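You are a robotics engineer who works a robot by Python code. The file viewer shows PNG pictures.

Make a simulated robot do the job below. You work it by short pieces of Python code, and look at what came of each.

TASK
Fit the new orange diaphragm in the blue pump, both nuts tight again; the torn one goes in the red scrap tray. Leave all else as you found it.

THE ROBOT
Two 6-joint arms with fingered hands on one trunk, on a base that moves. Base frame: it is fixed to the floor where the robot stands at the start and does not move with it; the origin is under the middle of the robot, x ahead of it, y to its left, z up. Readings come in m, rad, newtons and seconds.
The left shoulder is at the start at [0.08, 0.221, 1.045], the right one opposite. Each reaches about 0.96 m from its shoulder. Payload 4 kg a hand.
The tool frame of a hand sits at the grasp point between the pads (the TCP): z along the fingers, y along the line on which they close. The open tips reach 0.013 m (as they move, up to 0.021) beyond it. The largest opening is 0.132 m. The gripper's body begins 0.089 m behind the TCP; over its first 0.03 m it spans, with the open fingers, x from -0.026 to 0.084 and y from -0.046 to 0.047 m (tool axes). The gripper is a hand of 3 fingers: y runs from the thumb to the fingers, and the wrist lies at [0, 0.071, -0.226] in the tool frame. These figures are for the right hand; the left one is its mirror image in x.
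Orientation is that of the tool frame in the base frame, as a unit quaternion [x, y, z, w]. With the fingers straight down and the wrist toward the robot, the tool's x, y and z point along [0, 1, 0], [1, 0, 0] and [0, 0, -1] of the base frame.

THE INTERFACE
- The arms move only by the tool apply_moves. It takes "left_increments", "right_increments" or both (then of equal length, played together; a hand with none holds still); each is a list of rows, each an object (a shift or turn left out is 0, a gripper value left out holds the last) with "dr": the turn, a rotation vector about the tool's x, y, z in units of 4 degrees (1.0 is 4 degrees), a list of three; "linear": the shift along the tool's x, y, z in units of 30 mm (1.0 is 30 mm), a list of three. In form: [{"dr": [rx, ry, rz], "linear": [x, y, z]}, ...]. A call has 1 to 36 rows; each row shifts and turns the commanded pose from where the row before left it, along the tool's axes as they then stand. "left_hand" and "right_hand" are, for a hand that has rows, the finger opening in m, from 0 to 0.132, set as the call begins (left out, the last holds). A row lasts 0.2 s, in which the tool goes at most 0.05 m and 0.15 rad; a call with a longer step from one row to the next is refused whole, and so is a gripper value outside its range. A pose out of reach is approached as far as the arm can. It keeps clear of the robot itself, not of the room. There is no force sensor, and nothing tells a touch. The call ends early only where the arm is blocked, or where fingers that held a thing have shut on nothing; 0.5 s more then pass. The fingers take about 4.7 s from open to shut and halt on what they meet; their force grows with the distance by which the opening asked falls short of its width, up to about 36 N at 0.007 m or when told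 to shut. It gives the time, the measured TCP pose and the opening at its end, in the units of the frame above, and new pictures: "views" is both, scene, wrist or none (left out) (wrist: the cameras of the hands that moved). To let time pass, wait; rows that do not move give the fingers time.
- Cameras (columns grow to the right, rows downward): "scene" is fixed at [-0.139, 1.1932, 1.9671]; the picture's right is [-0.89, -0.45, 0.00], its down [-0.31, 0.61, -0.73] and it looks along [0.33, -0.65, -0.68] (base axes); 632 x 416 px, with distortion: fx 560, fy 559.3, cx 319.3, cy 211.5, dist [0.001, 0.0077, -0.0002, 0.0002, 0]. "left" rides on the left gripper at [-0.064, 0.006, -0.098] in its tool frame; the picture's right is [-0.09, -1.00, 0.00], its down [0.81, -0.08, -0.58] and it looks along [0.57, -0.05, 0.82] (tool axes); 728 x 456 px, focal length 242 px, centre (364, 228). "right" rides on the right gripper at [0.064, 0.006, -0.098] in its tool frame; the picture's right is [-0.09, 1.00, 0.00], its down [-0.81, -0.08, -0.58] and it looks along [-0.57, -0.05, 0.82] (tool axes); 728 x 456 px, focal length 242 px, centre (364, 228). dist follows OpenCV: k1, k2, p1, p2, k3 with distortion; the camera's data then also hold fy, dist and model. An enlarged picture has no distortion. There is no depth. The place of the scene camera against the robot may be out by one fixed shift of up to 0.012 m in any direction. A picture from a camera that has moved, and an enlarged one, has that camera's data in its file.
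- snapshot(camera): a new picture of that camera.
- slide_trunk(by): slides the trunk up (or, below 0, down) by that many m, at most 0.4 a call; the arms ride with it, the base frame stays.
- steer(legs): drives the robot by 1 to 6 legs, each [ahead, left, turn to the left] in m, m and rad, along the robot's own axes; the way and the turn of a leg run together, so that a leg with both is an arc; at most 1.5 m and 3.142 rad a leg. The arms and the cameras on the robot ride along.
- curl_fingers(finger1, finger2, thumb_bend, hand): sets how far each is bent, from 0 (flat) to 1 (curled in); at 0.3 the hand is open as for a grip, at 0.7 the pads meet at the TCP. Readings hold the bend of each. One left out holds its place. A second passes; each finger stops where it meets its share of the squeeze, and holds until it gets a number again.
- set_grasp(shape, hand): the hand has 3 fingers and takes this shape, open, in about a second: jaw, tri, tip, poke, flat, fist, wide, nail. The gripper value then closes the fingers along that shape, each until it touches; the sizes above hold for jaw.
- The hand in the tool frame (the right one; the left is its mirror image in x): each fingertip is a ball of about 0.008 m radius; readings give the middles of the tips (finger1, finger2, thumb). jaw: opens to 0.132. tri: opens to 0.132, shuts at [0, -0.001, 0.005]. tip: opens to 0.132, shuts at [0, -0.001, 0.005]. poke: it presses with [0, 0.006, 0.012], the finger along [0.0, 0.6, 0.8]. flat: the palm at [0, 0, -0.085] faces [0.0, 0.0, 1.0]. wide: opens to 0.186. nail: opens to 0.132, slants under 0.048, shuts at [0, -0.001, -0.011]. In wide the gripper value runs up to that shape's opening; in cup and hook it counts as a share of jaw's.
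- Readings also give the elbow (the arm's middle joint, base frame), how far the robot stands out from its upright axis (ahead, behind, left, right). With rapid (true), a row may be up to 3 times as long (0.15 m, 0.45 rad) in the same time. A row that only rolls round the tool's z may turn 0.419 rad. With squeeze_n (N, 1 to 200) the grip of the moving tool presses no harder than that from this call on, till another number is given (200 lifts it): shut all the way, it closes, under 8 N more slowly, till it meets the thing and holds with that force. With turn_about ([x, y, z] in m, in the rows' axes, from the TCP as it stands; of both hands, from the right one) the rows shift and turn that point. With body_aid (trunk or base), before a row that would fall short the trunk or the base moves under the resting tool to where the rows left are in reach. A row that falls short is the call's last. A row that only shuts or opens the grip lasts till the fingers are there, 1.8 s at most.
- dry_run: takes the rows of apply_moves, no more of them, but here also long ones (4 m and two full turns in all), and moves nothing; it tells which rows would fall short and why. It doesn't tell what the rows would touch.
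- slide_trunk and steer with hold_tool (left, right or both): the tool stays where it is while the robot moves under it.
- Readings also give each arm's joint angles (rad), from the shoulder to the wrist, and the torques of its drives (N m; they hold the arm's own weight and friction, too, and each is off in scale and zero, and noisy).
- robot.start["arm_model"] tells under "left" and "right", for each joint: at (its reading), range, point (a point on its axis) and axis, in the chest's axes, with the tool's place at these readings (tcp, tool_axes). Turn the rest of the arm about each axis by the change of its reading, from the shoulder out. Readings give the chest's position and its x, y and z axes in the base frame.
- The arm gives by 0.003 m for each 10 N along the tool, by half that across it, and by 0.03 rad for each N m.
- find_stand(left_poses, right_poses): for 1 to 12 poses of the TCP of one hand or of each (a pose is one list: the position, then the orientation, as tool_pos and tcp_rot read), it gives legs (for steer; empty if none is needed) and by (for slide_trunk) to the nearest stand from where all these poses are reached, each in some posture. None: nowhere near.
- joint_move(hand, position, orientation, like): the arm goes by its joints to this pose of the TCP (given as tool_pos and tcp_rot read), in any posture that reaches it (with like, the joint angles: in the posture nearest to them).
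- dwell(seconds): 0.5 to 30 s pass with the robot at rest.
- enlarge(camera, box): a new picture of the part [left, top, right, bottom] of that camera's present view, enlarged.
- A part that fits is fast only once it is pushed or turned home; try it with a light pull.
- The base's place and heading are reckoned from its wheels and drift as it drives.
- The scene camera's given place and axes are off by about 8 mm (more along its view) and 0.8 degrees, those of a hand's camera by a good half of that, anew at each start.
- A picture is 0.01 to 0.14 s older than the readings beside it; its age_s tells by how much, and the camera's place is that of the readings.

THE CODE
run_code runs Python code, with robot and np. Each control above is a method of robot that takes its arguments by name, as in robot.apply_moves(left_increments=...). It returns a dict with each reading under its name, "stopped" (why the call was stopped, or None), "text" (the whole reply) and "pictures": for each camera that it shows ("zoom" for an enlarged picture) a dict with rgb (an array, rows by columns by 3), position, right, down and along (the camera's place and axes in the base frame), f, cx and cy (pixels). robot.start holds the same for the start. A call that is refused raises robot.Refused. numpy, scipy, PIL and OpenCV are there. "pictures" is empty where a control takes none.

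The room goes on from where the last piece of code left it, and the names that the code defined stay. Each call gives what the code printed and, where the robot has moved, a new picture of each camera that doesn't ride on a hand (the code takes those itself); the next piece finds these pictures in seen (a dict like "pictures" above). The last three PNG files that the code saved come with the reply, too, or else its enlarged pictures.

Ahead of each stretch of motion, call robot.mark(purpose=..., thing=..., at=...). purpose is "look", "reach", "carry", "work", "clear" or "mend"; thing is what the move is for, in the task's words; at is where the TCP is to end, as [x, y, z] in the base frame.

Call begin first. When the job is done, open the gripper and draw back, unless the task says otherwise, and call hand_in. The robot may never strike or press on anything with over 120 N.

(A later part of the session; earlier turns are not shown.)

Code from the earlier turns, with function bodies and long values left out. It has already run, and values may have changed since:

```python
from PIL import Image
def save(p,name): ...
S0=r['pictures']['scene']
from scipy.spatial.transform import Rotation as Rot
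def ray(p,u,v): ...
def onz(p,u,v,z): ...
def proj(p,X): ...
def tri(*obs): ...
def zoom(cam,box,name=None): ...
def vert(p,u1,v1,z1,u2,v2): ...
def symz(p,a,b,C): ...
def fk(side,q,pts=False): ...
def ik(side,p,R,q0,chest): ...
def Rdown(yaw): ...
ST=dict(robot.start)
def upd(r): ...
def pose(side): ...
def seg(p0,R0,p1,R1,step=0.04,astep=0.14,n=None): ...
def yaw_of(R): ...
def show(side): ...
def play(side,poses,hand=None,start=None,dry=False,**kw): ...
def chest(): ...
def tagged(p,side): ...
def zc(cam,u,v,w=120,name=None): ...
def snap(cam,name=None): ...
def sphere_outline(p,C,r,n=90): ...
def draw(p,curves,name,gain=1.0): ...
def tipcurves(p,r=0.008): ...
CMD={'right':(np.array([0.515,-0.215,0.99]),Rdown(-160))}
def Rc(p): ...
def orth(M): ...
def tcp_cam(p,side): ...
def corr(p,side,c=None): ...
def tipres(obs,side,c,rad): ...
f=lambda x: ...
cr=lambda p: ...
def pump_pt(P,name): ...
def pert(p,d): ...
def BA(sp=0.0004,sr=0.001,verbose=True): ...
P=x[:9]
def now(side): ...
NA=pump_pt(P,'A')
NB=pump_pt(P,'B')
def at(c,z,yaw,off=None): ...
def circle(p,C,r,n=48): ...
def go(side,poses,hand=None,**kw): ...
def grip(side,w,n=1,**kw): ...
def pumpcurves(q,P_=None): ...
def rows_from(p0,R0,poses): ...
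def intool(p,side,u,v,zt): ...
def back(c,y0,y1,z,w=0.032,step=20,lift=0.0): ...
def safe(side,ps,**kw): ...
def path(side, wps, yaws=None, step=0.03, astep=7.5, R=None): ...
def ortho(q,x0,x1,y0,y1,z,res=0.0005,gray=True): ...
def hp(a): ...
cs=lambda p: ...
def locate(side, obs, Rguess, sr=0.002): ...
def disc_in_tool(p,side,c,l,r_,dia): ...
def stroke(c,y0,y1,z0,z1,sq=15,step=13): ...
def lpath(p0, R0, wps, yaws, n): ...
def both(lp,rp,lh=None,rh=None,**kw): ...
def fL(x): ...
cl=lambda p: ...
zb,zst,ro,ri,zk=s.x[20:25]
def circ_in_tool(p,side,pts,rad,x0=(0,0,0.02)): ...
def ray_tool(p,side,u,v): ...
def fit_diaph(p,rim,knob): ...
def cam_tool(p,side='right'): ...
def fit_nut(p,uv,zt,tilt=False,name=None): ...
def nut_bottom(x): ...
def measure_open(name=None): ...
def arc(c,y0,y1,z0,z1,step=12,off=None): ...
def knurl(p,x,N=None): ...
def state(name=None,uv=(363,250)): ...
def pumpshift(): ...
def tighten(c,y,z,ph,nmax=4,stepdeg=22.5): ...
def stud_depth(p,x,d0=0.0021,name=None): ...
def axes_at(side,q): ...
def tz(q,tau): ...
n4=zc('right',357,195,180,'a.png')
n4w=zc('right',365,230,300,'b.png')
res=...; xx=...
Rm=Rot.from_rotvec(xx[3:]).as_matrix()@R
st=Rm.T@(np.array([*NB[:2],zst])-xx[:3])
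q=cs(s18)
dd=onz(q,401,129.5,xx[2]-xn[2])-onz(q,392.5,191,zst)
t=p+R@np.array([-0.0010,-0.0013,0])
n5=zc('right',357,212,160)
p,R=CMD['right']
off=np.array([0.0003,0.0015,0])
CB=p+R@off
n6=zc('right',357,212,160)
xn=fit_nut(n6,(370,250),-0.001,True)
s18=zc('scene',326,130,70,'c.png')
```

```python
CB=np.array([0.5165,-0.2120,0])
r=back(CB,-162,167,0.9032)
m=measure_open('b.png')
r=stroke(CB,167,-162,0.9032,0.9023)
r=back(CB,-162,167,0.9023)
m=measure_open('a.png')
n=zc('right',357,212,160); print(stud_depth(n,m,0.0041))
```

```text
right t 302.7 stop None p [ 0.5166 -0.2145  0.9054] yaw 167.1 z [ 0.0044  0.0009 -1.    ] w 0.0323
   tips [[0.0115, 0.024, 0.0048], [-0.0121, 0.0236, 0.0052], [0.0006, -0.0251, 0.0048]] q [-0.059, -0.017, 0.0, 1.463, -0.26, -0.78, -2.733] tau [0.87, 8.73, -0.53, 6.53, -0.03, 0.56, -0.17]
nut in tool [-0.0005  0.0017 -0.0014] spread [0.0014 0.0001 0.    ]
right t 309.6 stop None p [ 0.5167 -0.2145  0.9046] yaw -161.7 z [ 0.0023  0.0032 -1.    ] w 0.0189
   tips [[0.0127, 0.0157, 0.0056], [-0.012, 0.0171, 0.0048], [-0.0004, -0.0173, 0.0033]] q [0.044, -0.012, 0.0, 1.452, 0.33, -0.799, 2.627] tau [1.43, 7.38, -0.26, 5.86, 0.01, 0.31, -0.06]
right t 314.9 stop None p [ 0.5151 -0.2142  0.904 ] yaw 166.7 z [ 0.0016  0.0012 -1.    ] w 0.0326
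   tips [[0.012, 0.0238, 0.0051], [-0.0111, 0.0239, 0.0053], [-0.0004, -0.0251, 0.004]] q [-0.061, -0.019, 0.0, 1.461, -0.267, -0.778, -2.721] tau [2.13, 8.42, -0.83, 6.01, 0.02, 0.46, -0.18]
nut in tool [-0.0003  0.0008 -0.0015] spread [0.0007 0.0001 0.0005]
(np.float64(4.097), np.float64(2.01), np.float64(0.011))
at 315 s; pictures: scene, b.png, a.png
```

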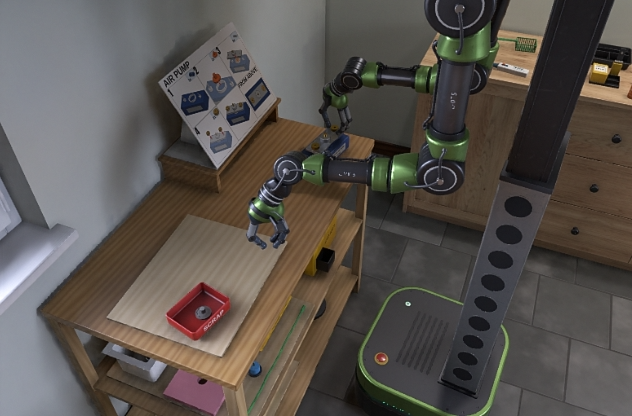

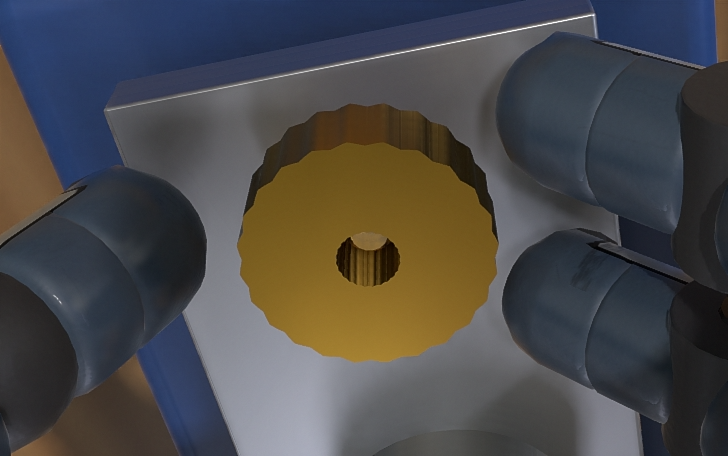

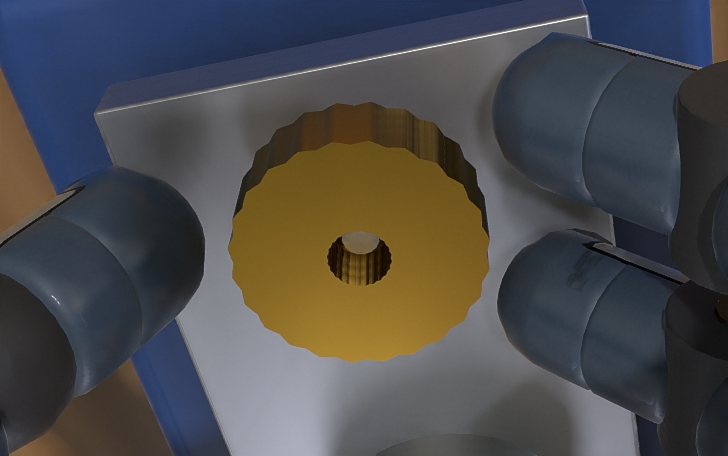

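```python
CB=np.array([0.5166,-0.2118,0])
r=stroke(CB,167,-162,0.9023,0.9014)
r=back(CB,-162,167,0.9026)
m=measure_open('b.png')
assert abs(m[2])<0.0015 and np.hypot(m[0],m[1]-0.001)<0.002
r=stroke(CB,167,-162,0.9026,0.9017)
robot.mark(purpose="work",thing="tighten the first nut",at=[CB[0],CB[1],0.9015])
r=back(CB,-162,100,0.9018,lift=0.001)
n,x,ph=state('a.png'); print(stud_depth(n,x,0.0023)); pumpshift()
```

```text
right t 321.7 stop None p [ 0.5164 -0.213   0.9024] yaw -161.8 z [ 0.0023  0.0032 -1.    ] w 0.02
   tips [[0.0127, 0.0171, 0.0052], [-0.0119, 0.0165, 0.0048], [0.0004, -0.0182, 0.0024]] q [0.042, -0.012, 0.0, 1.45, 0.325, -0.794, 2.632] tau [0.96, 7.2, -1.47, 5.78, 0.27, 0.2, -0.04]
right t 327.0 stop None p [ 0.5156 -0.2138  0.9056] yaw 167.1 z [-0.0009  0.0044 -1.    ] w 0.0322
   tips [[0.012, 0.0226, 0.0054], [-0.0123, 0.024, 0.005], [0.0001, -0.0237, 0.0045]] q [-0.059, -0.017, 0.0, 1.463, -0.255, -0.78, -2.737] tau [1.59, 8.29, -0.93, 6.16, -0.02, 0.61, -0.03]
nut in tool [-0.0001  0.0006 -0.0002] spread [0. 0. 0.]
right t 333.9 stop None p [ 0.5162 -0.2123  0.9023] yaw -161.4 z [-0.0005  0.0028 -1.    ] w 0.0197
   tips [[0.0112, 0.0162, 0.0055], [-0.0113, 0.0156, 0.0038], [-0.0001, -0.0175, 0.0034]] q [0.042, -0.012, 0.0, 1.452, 0.326, -0.799, 2.63] tau [1.34, 7.37, -0.99, 6.06, 0.09, 0.34, -0.01]
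right t 338.6 stop None p [ 0.5161 -0.2143  0.9024] yaw 100.1 z [ 0.0002 -0.002  -1.    ] w 0.0322
   tips [[0.0119, 0.024, 0.0051], [-0.0121, 0.0229, 0.0047], [0.0001, -0.025, 0.0039]] q [-0.178, 0.159, 0.0, 1.248, -0.705, -1.447, -1.461] tau [1.67, 10.67, -1.02, 5.62, -0.6, 0.0, 0.02]
nut [ 0.0006  0.0009 -0.0002] phase (24, 0.61, 0.089) yaw 99.8 abs 9.2
(np.float64(2.28), np.float64(2.025), np.float64(-0.007))
pump shift px [-0.02 -0.03] 0.99
at 339 s; pictures: scene, b.png, a.png, c.png
```

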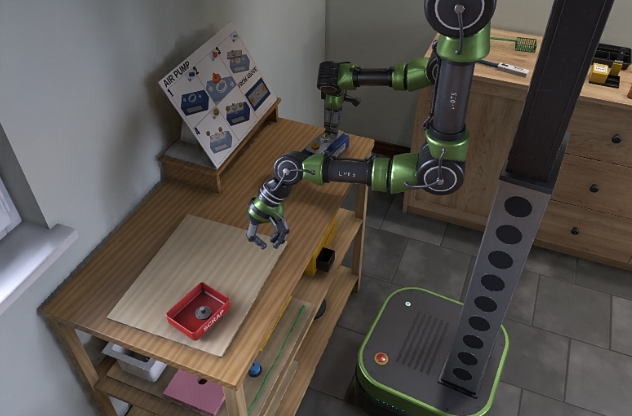

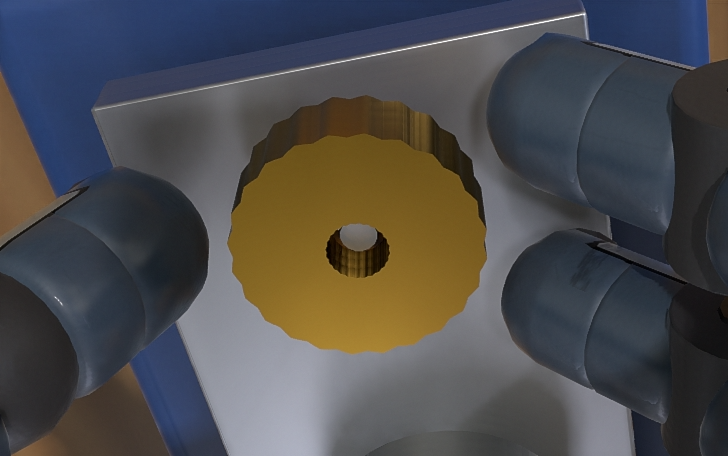

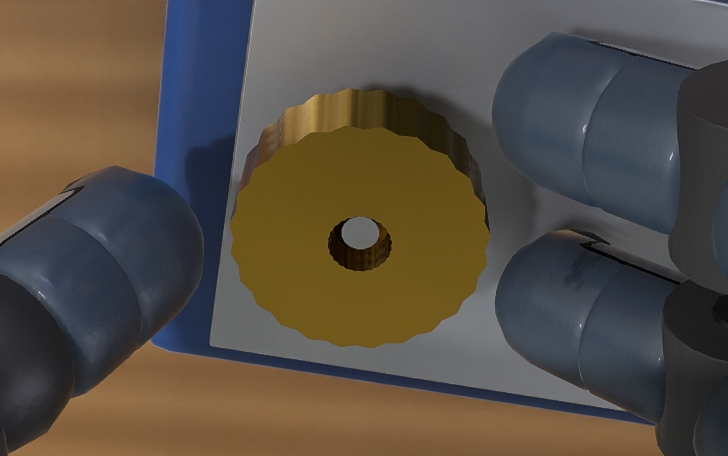

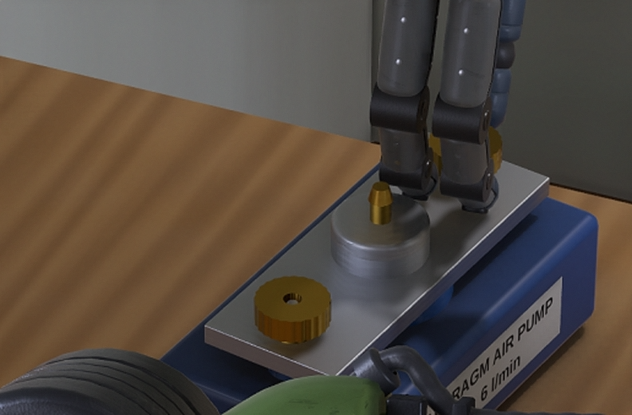

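```python
r=safe('right',[CMD['right']]+arc(CB,100,-25,0.9018,0.9015,10)+arc(CB,-25,-97,0.9015,0.9015,6),hand=0.0,squeeze_n=25)
n,x,ph2=state('a.png'); print(stud_depth(n,x,0.0018),tz(ST['right_joint angles'],ST['right_joint torques'])); pumpshift()
```

```text
right t 345.2 stop None p [ 0.5162 -0.2122  0.9023] yaw -96.4 z [-0.0039  0.0022 -1.    ] w 0.0198
   tips [[0.0123, 0.0154, 0.005], [-0.0127, 0.0162, 0.0037], [0.0011, -0.0165, 0.0035]] q [0.147, 0.169, 0.0, 1.232, 0.707, -1.464, 1.436] tau [2.05, 12.43, -1.11, 6.21, 0.39, 0.06, 0.16]
nut [-0.0011  0.001  -0.0007] phase (24, -7.41, 0.083) yaw -96.5 abs 0.9
(np.float64(1.828), np.float64(2.031), np.float64(0.007)) (-0.2, array([ 0.36, -0.02,  0.19]))
pump shift px [-0.   -0.08] 0.98
at 345 s; pictures: scene, a.png, c.png
```

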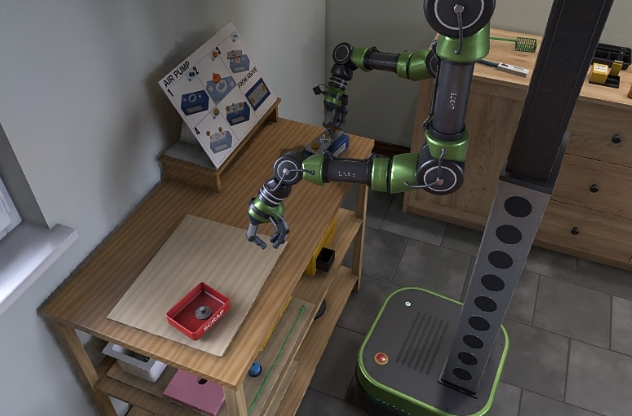

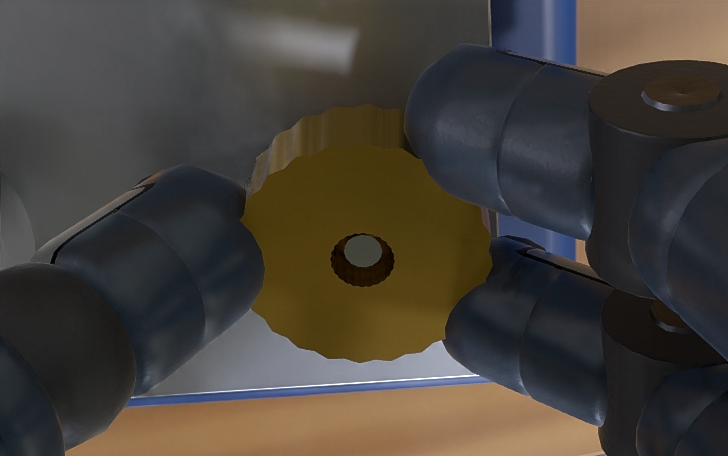

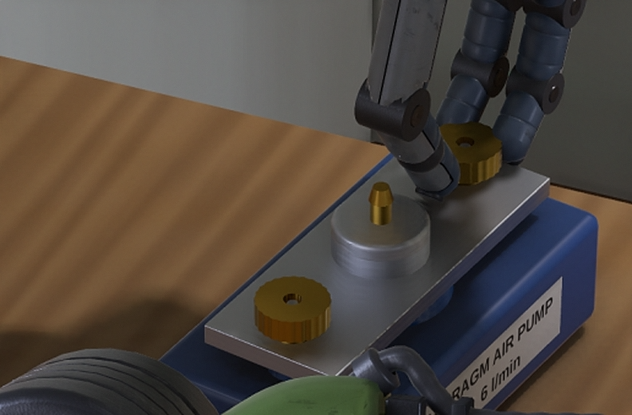

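```python
y,ph=tighten(CB,-97,0.9015,ph2,nmax=1,stepdeg=10)
n,x,k=state('a.png',(362,258)); print(stud_depth(n,x,0.0018),tz(ST['right_joint angles'],ST['right_joint torques']))
```

```text
right t 346.0 stop None p [ 0.5167 -0.2126  0.9024] yaw -106.6 z [ 0.0026  0.0037 -1.    ] w 0.0197
   tips [[0.0124, 0.0141, 0.0043], [-0.0127, 0.0162, 0.0037], [0.0011, -0.0165, 0.0035]] q [0.145, 0.129, 0.0, 1.285, 0.712, -1.354, 1.578] tau [1.64, 11.23, -0.96, 5.52, 0.44, -0.17, 0.45]
nut [-0.0014  0.0008 -0.0005] phase (24, 4.62, 0.071) yaw -106.7 abs 8.7
pump shift px [-0.01 -0.07] 0.98
   slip -3.0
nut [-0.0013  0.0009 -0.0006] phase (24, 4.62, 0.073) yaw -106.7 abs 8.7
(np.float64(1.781), np.float64(2.04), np.float64(0.009)) (-0.37, array([ 0.35, -0.42,  0.23]))
at 346 s; pictures: scene, c.png, a.png
```

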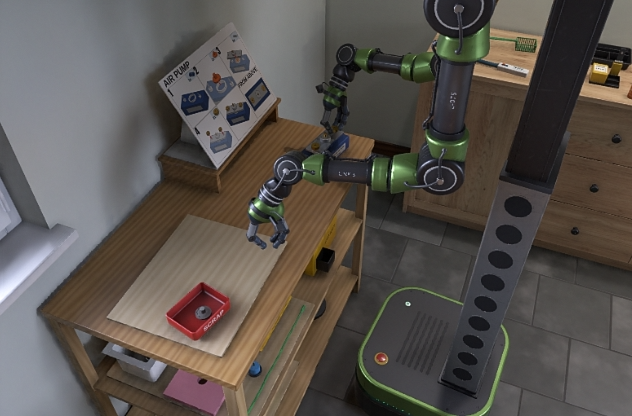

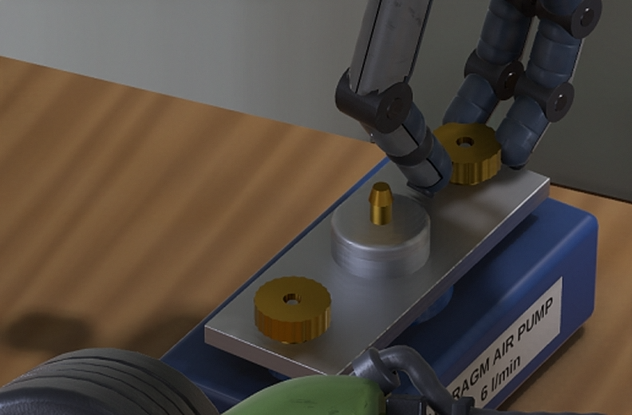

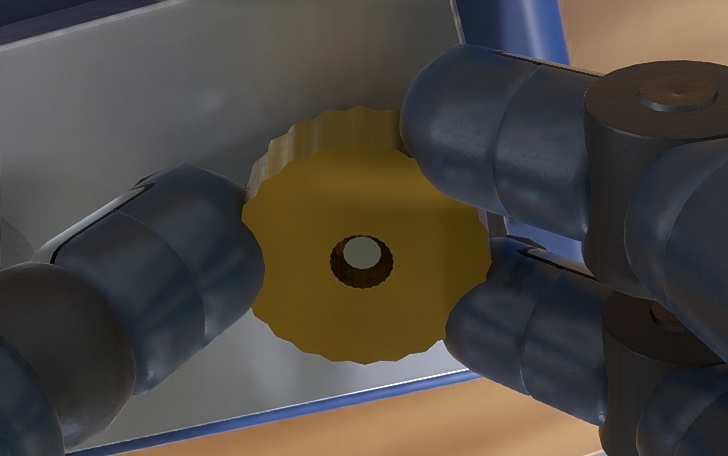

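```python
p,R=CMD['right']; e=np.array([0.47,-0.25,1.03])
robot.mark(purpose="clear",thing="first nut",at=e.tolist())
r=grip('right',0.033)
n,x,k=state('a.png',(362,256)); d=stud_depth(n,x,0.0018); print(d)
if d[0]<1.95:
    r=safe('right',path('right',[p+[0,0,0.035],e],yaws=[-107,-109,-150],step=0.025),hand=0.09)
    VF=snap('right','b.png'); sF=zoom('scene',[275,110,380,180],'c.png')
```

```text
right t 347.2 stop None p [ 0.5166 -0.2136  0.9025] yaw -107.0 z [ 0.0023  0.0017 -1.    ] w 0.0335
   tips [[0.0118, 0.0242, 0.0049], [-0.0115, 0.0242, 0.0048], [0.0003, -0.0259, 0.0045]] q [0.145, 0.127, 0.0, 1.288, 0.712, -1.353, 1.583] tau [1.83, 10.89, -1.33, 5.44, 0.72, 0.05, -0.07]
nut [-0.0012 -0.     -0.0001] phase (24, 3.5, 0.09) yaw -107.0 abs 9.5
(np.float64(1.882), np.float64(2.028), np.float64(-0.003))
right t 349.9 stop None p [ 0.4687 -0.2537  1.0313] yaw -150.0 z [ 0.003   0.0052 -1.    ] w 0.0897
   tips [[0.0114, 0.0538, 0.0054], [-0.012, 0.0531, 0.0044], [0.0, -0.054, 0.0036]] q [0.206, -0.124, 0.0, 1.943, 0.468, -1.286, 2.403] tau [2.05, 5.93, -1.0, 6.59, 0.4, 0.45, 0.0]
at 350 s; pictures: scene, a.png, b.png, c.png
```

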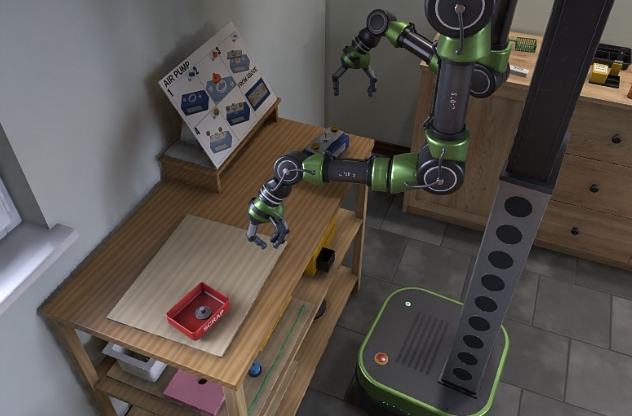

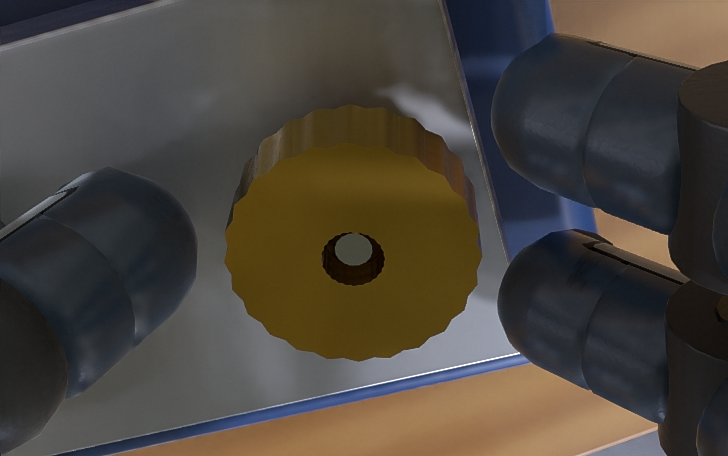

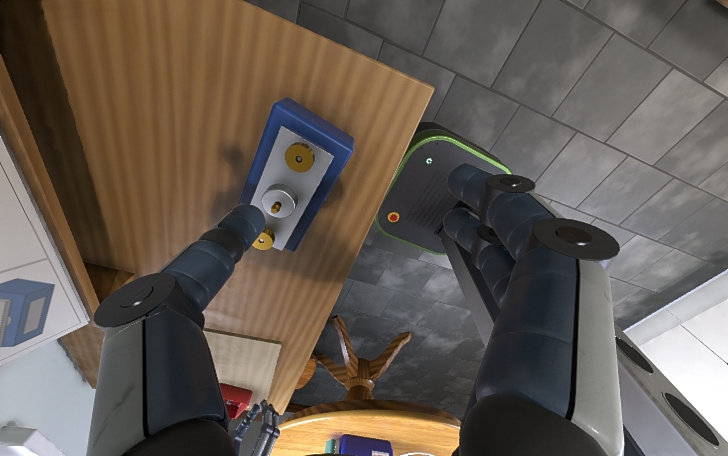

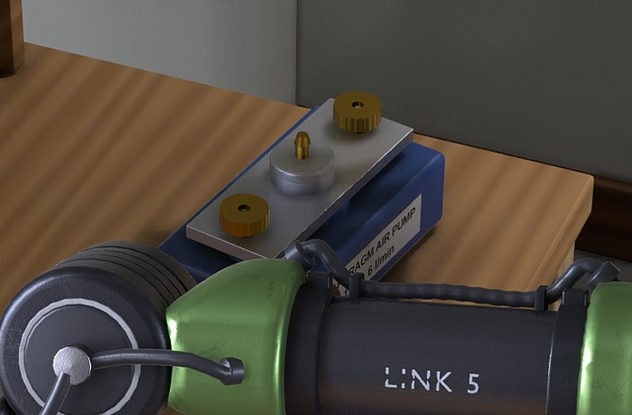

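```python
p,R=CMD['left']; e=p+[-0.03,0.01,0.07]
robot.mark(purpose="clear",thing="left hand clear of the table",at=e.tolist())
r=safe('left',path('left',[e],step=0.015),hand=0.07)
zoom('scene',[160,255,300,350],'a.png'); SF=snap('scene')
Image.fromarray(np.vstack([S0['rgb'],SF['rgb']])).save('b.png'); zc('right',290,190,260,'c.png');
```

```text
left t 352.2 stop None p [0.3991 0.3664 0.9919] yaw -130.0 z [-0.0005  0.0044 -1.    ] w 0.0698
   tips [[-0.0122, 0.0424, 0.0045], [0.0116, 0.0431, 0.005], [-0.0001, -0.0439, 0.0037]] q [0.323, -0.25, 0.0, 1.939, -0.389, -1.1, -2.522] tau [0.63, 5.76, 0.09, 5.49, -0.31, 0.31, -0.06]
at 352 s; pictures: scene, a.png, b.png, c.png
```

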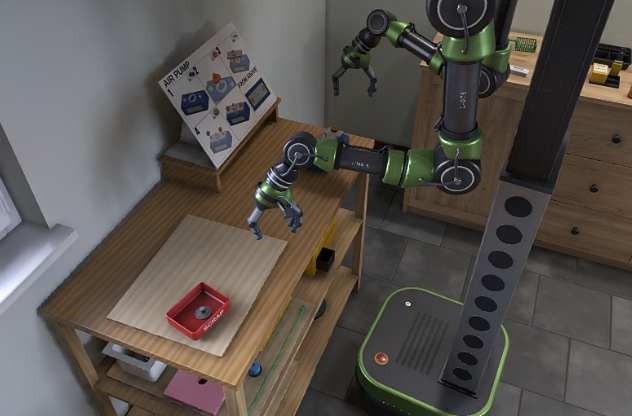

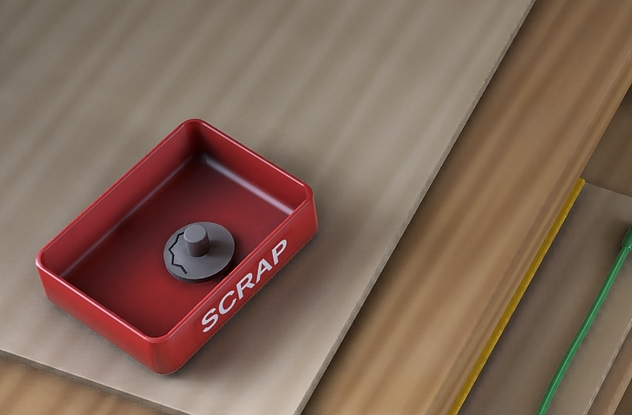

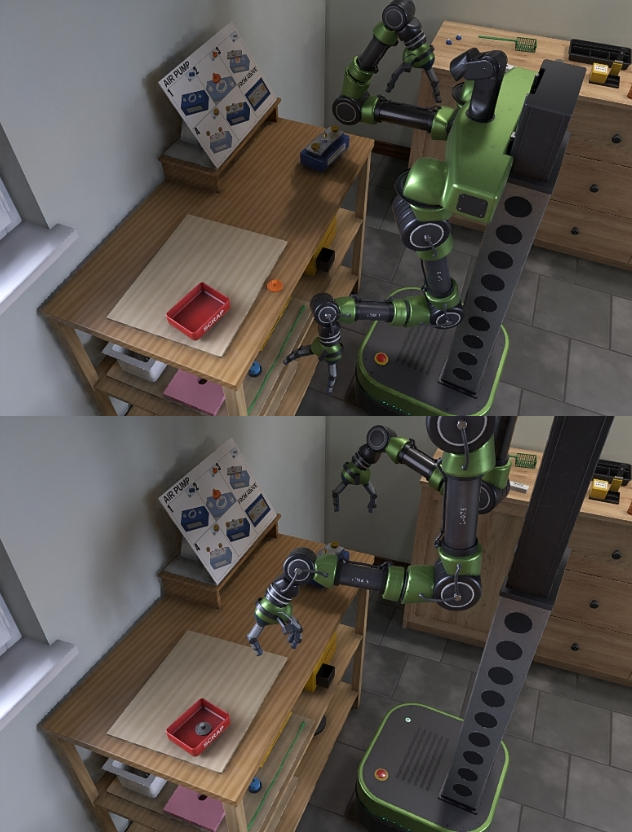

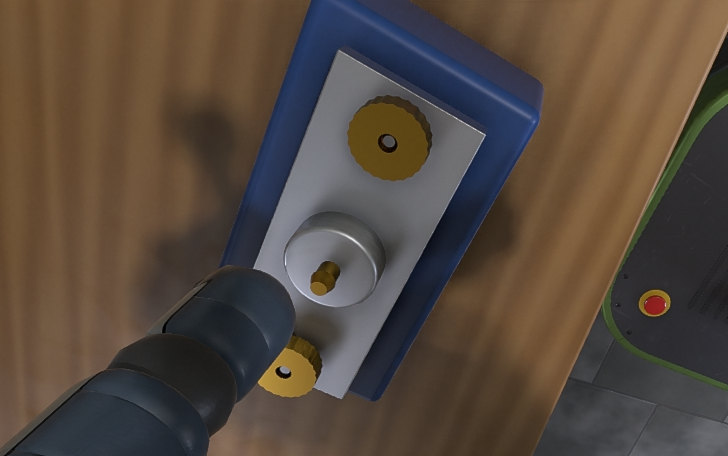

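Request:
hand_in()

```text
Handed in.
```

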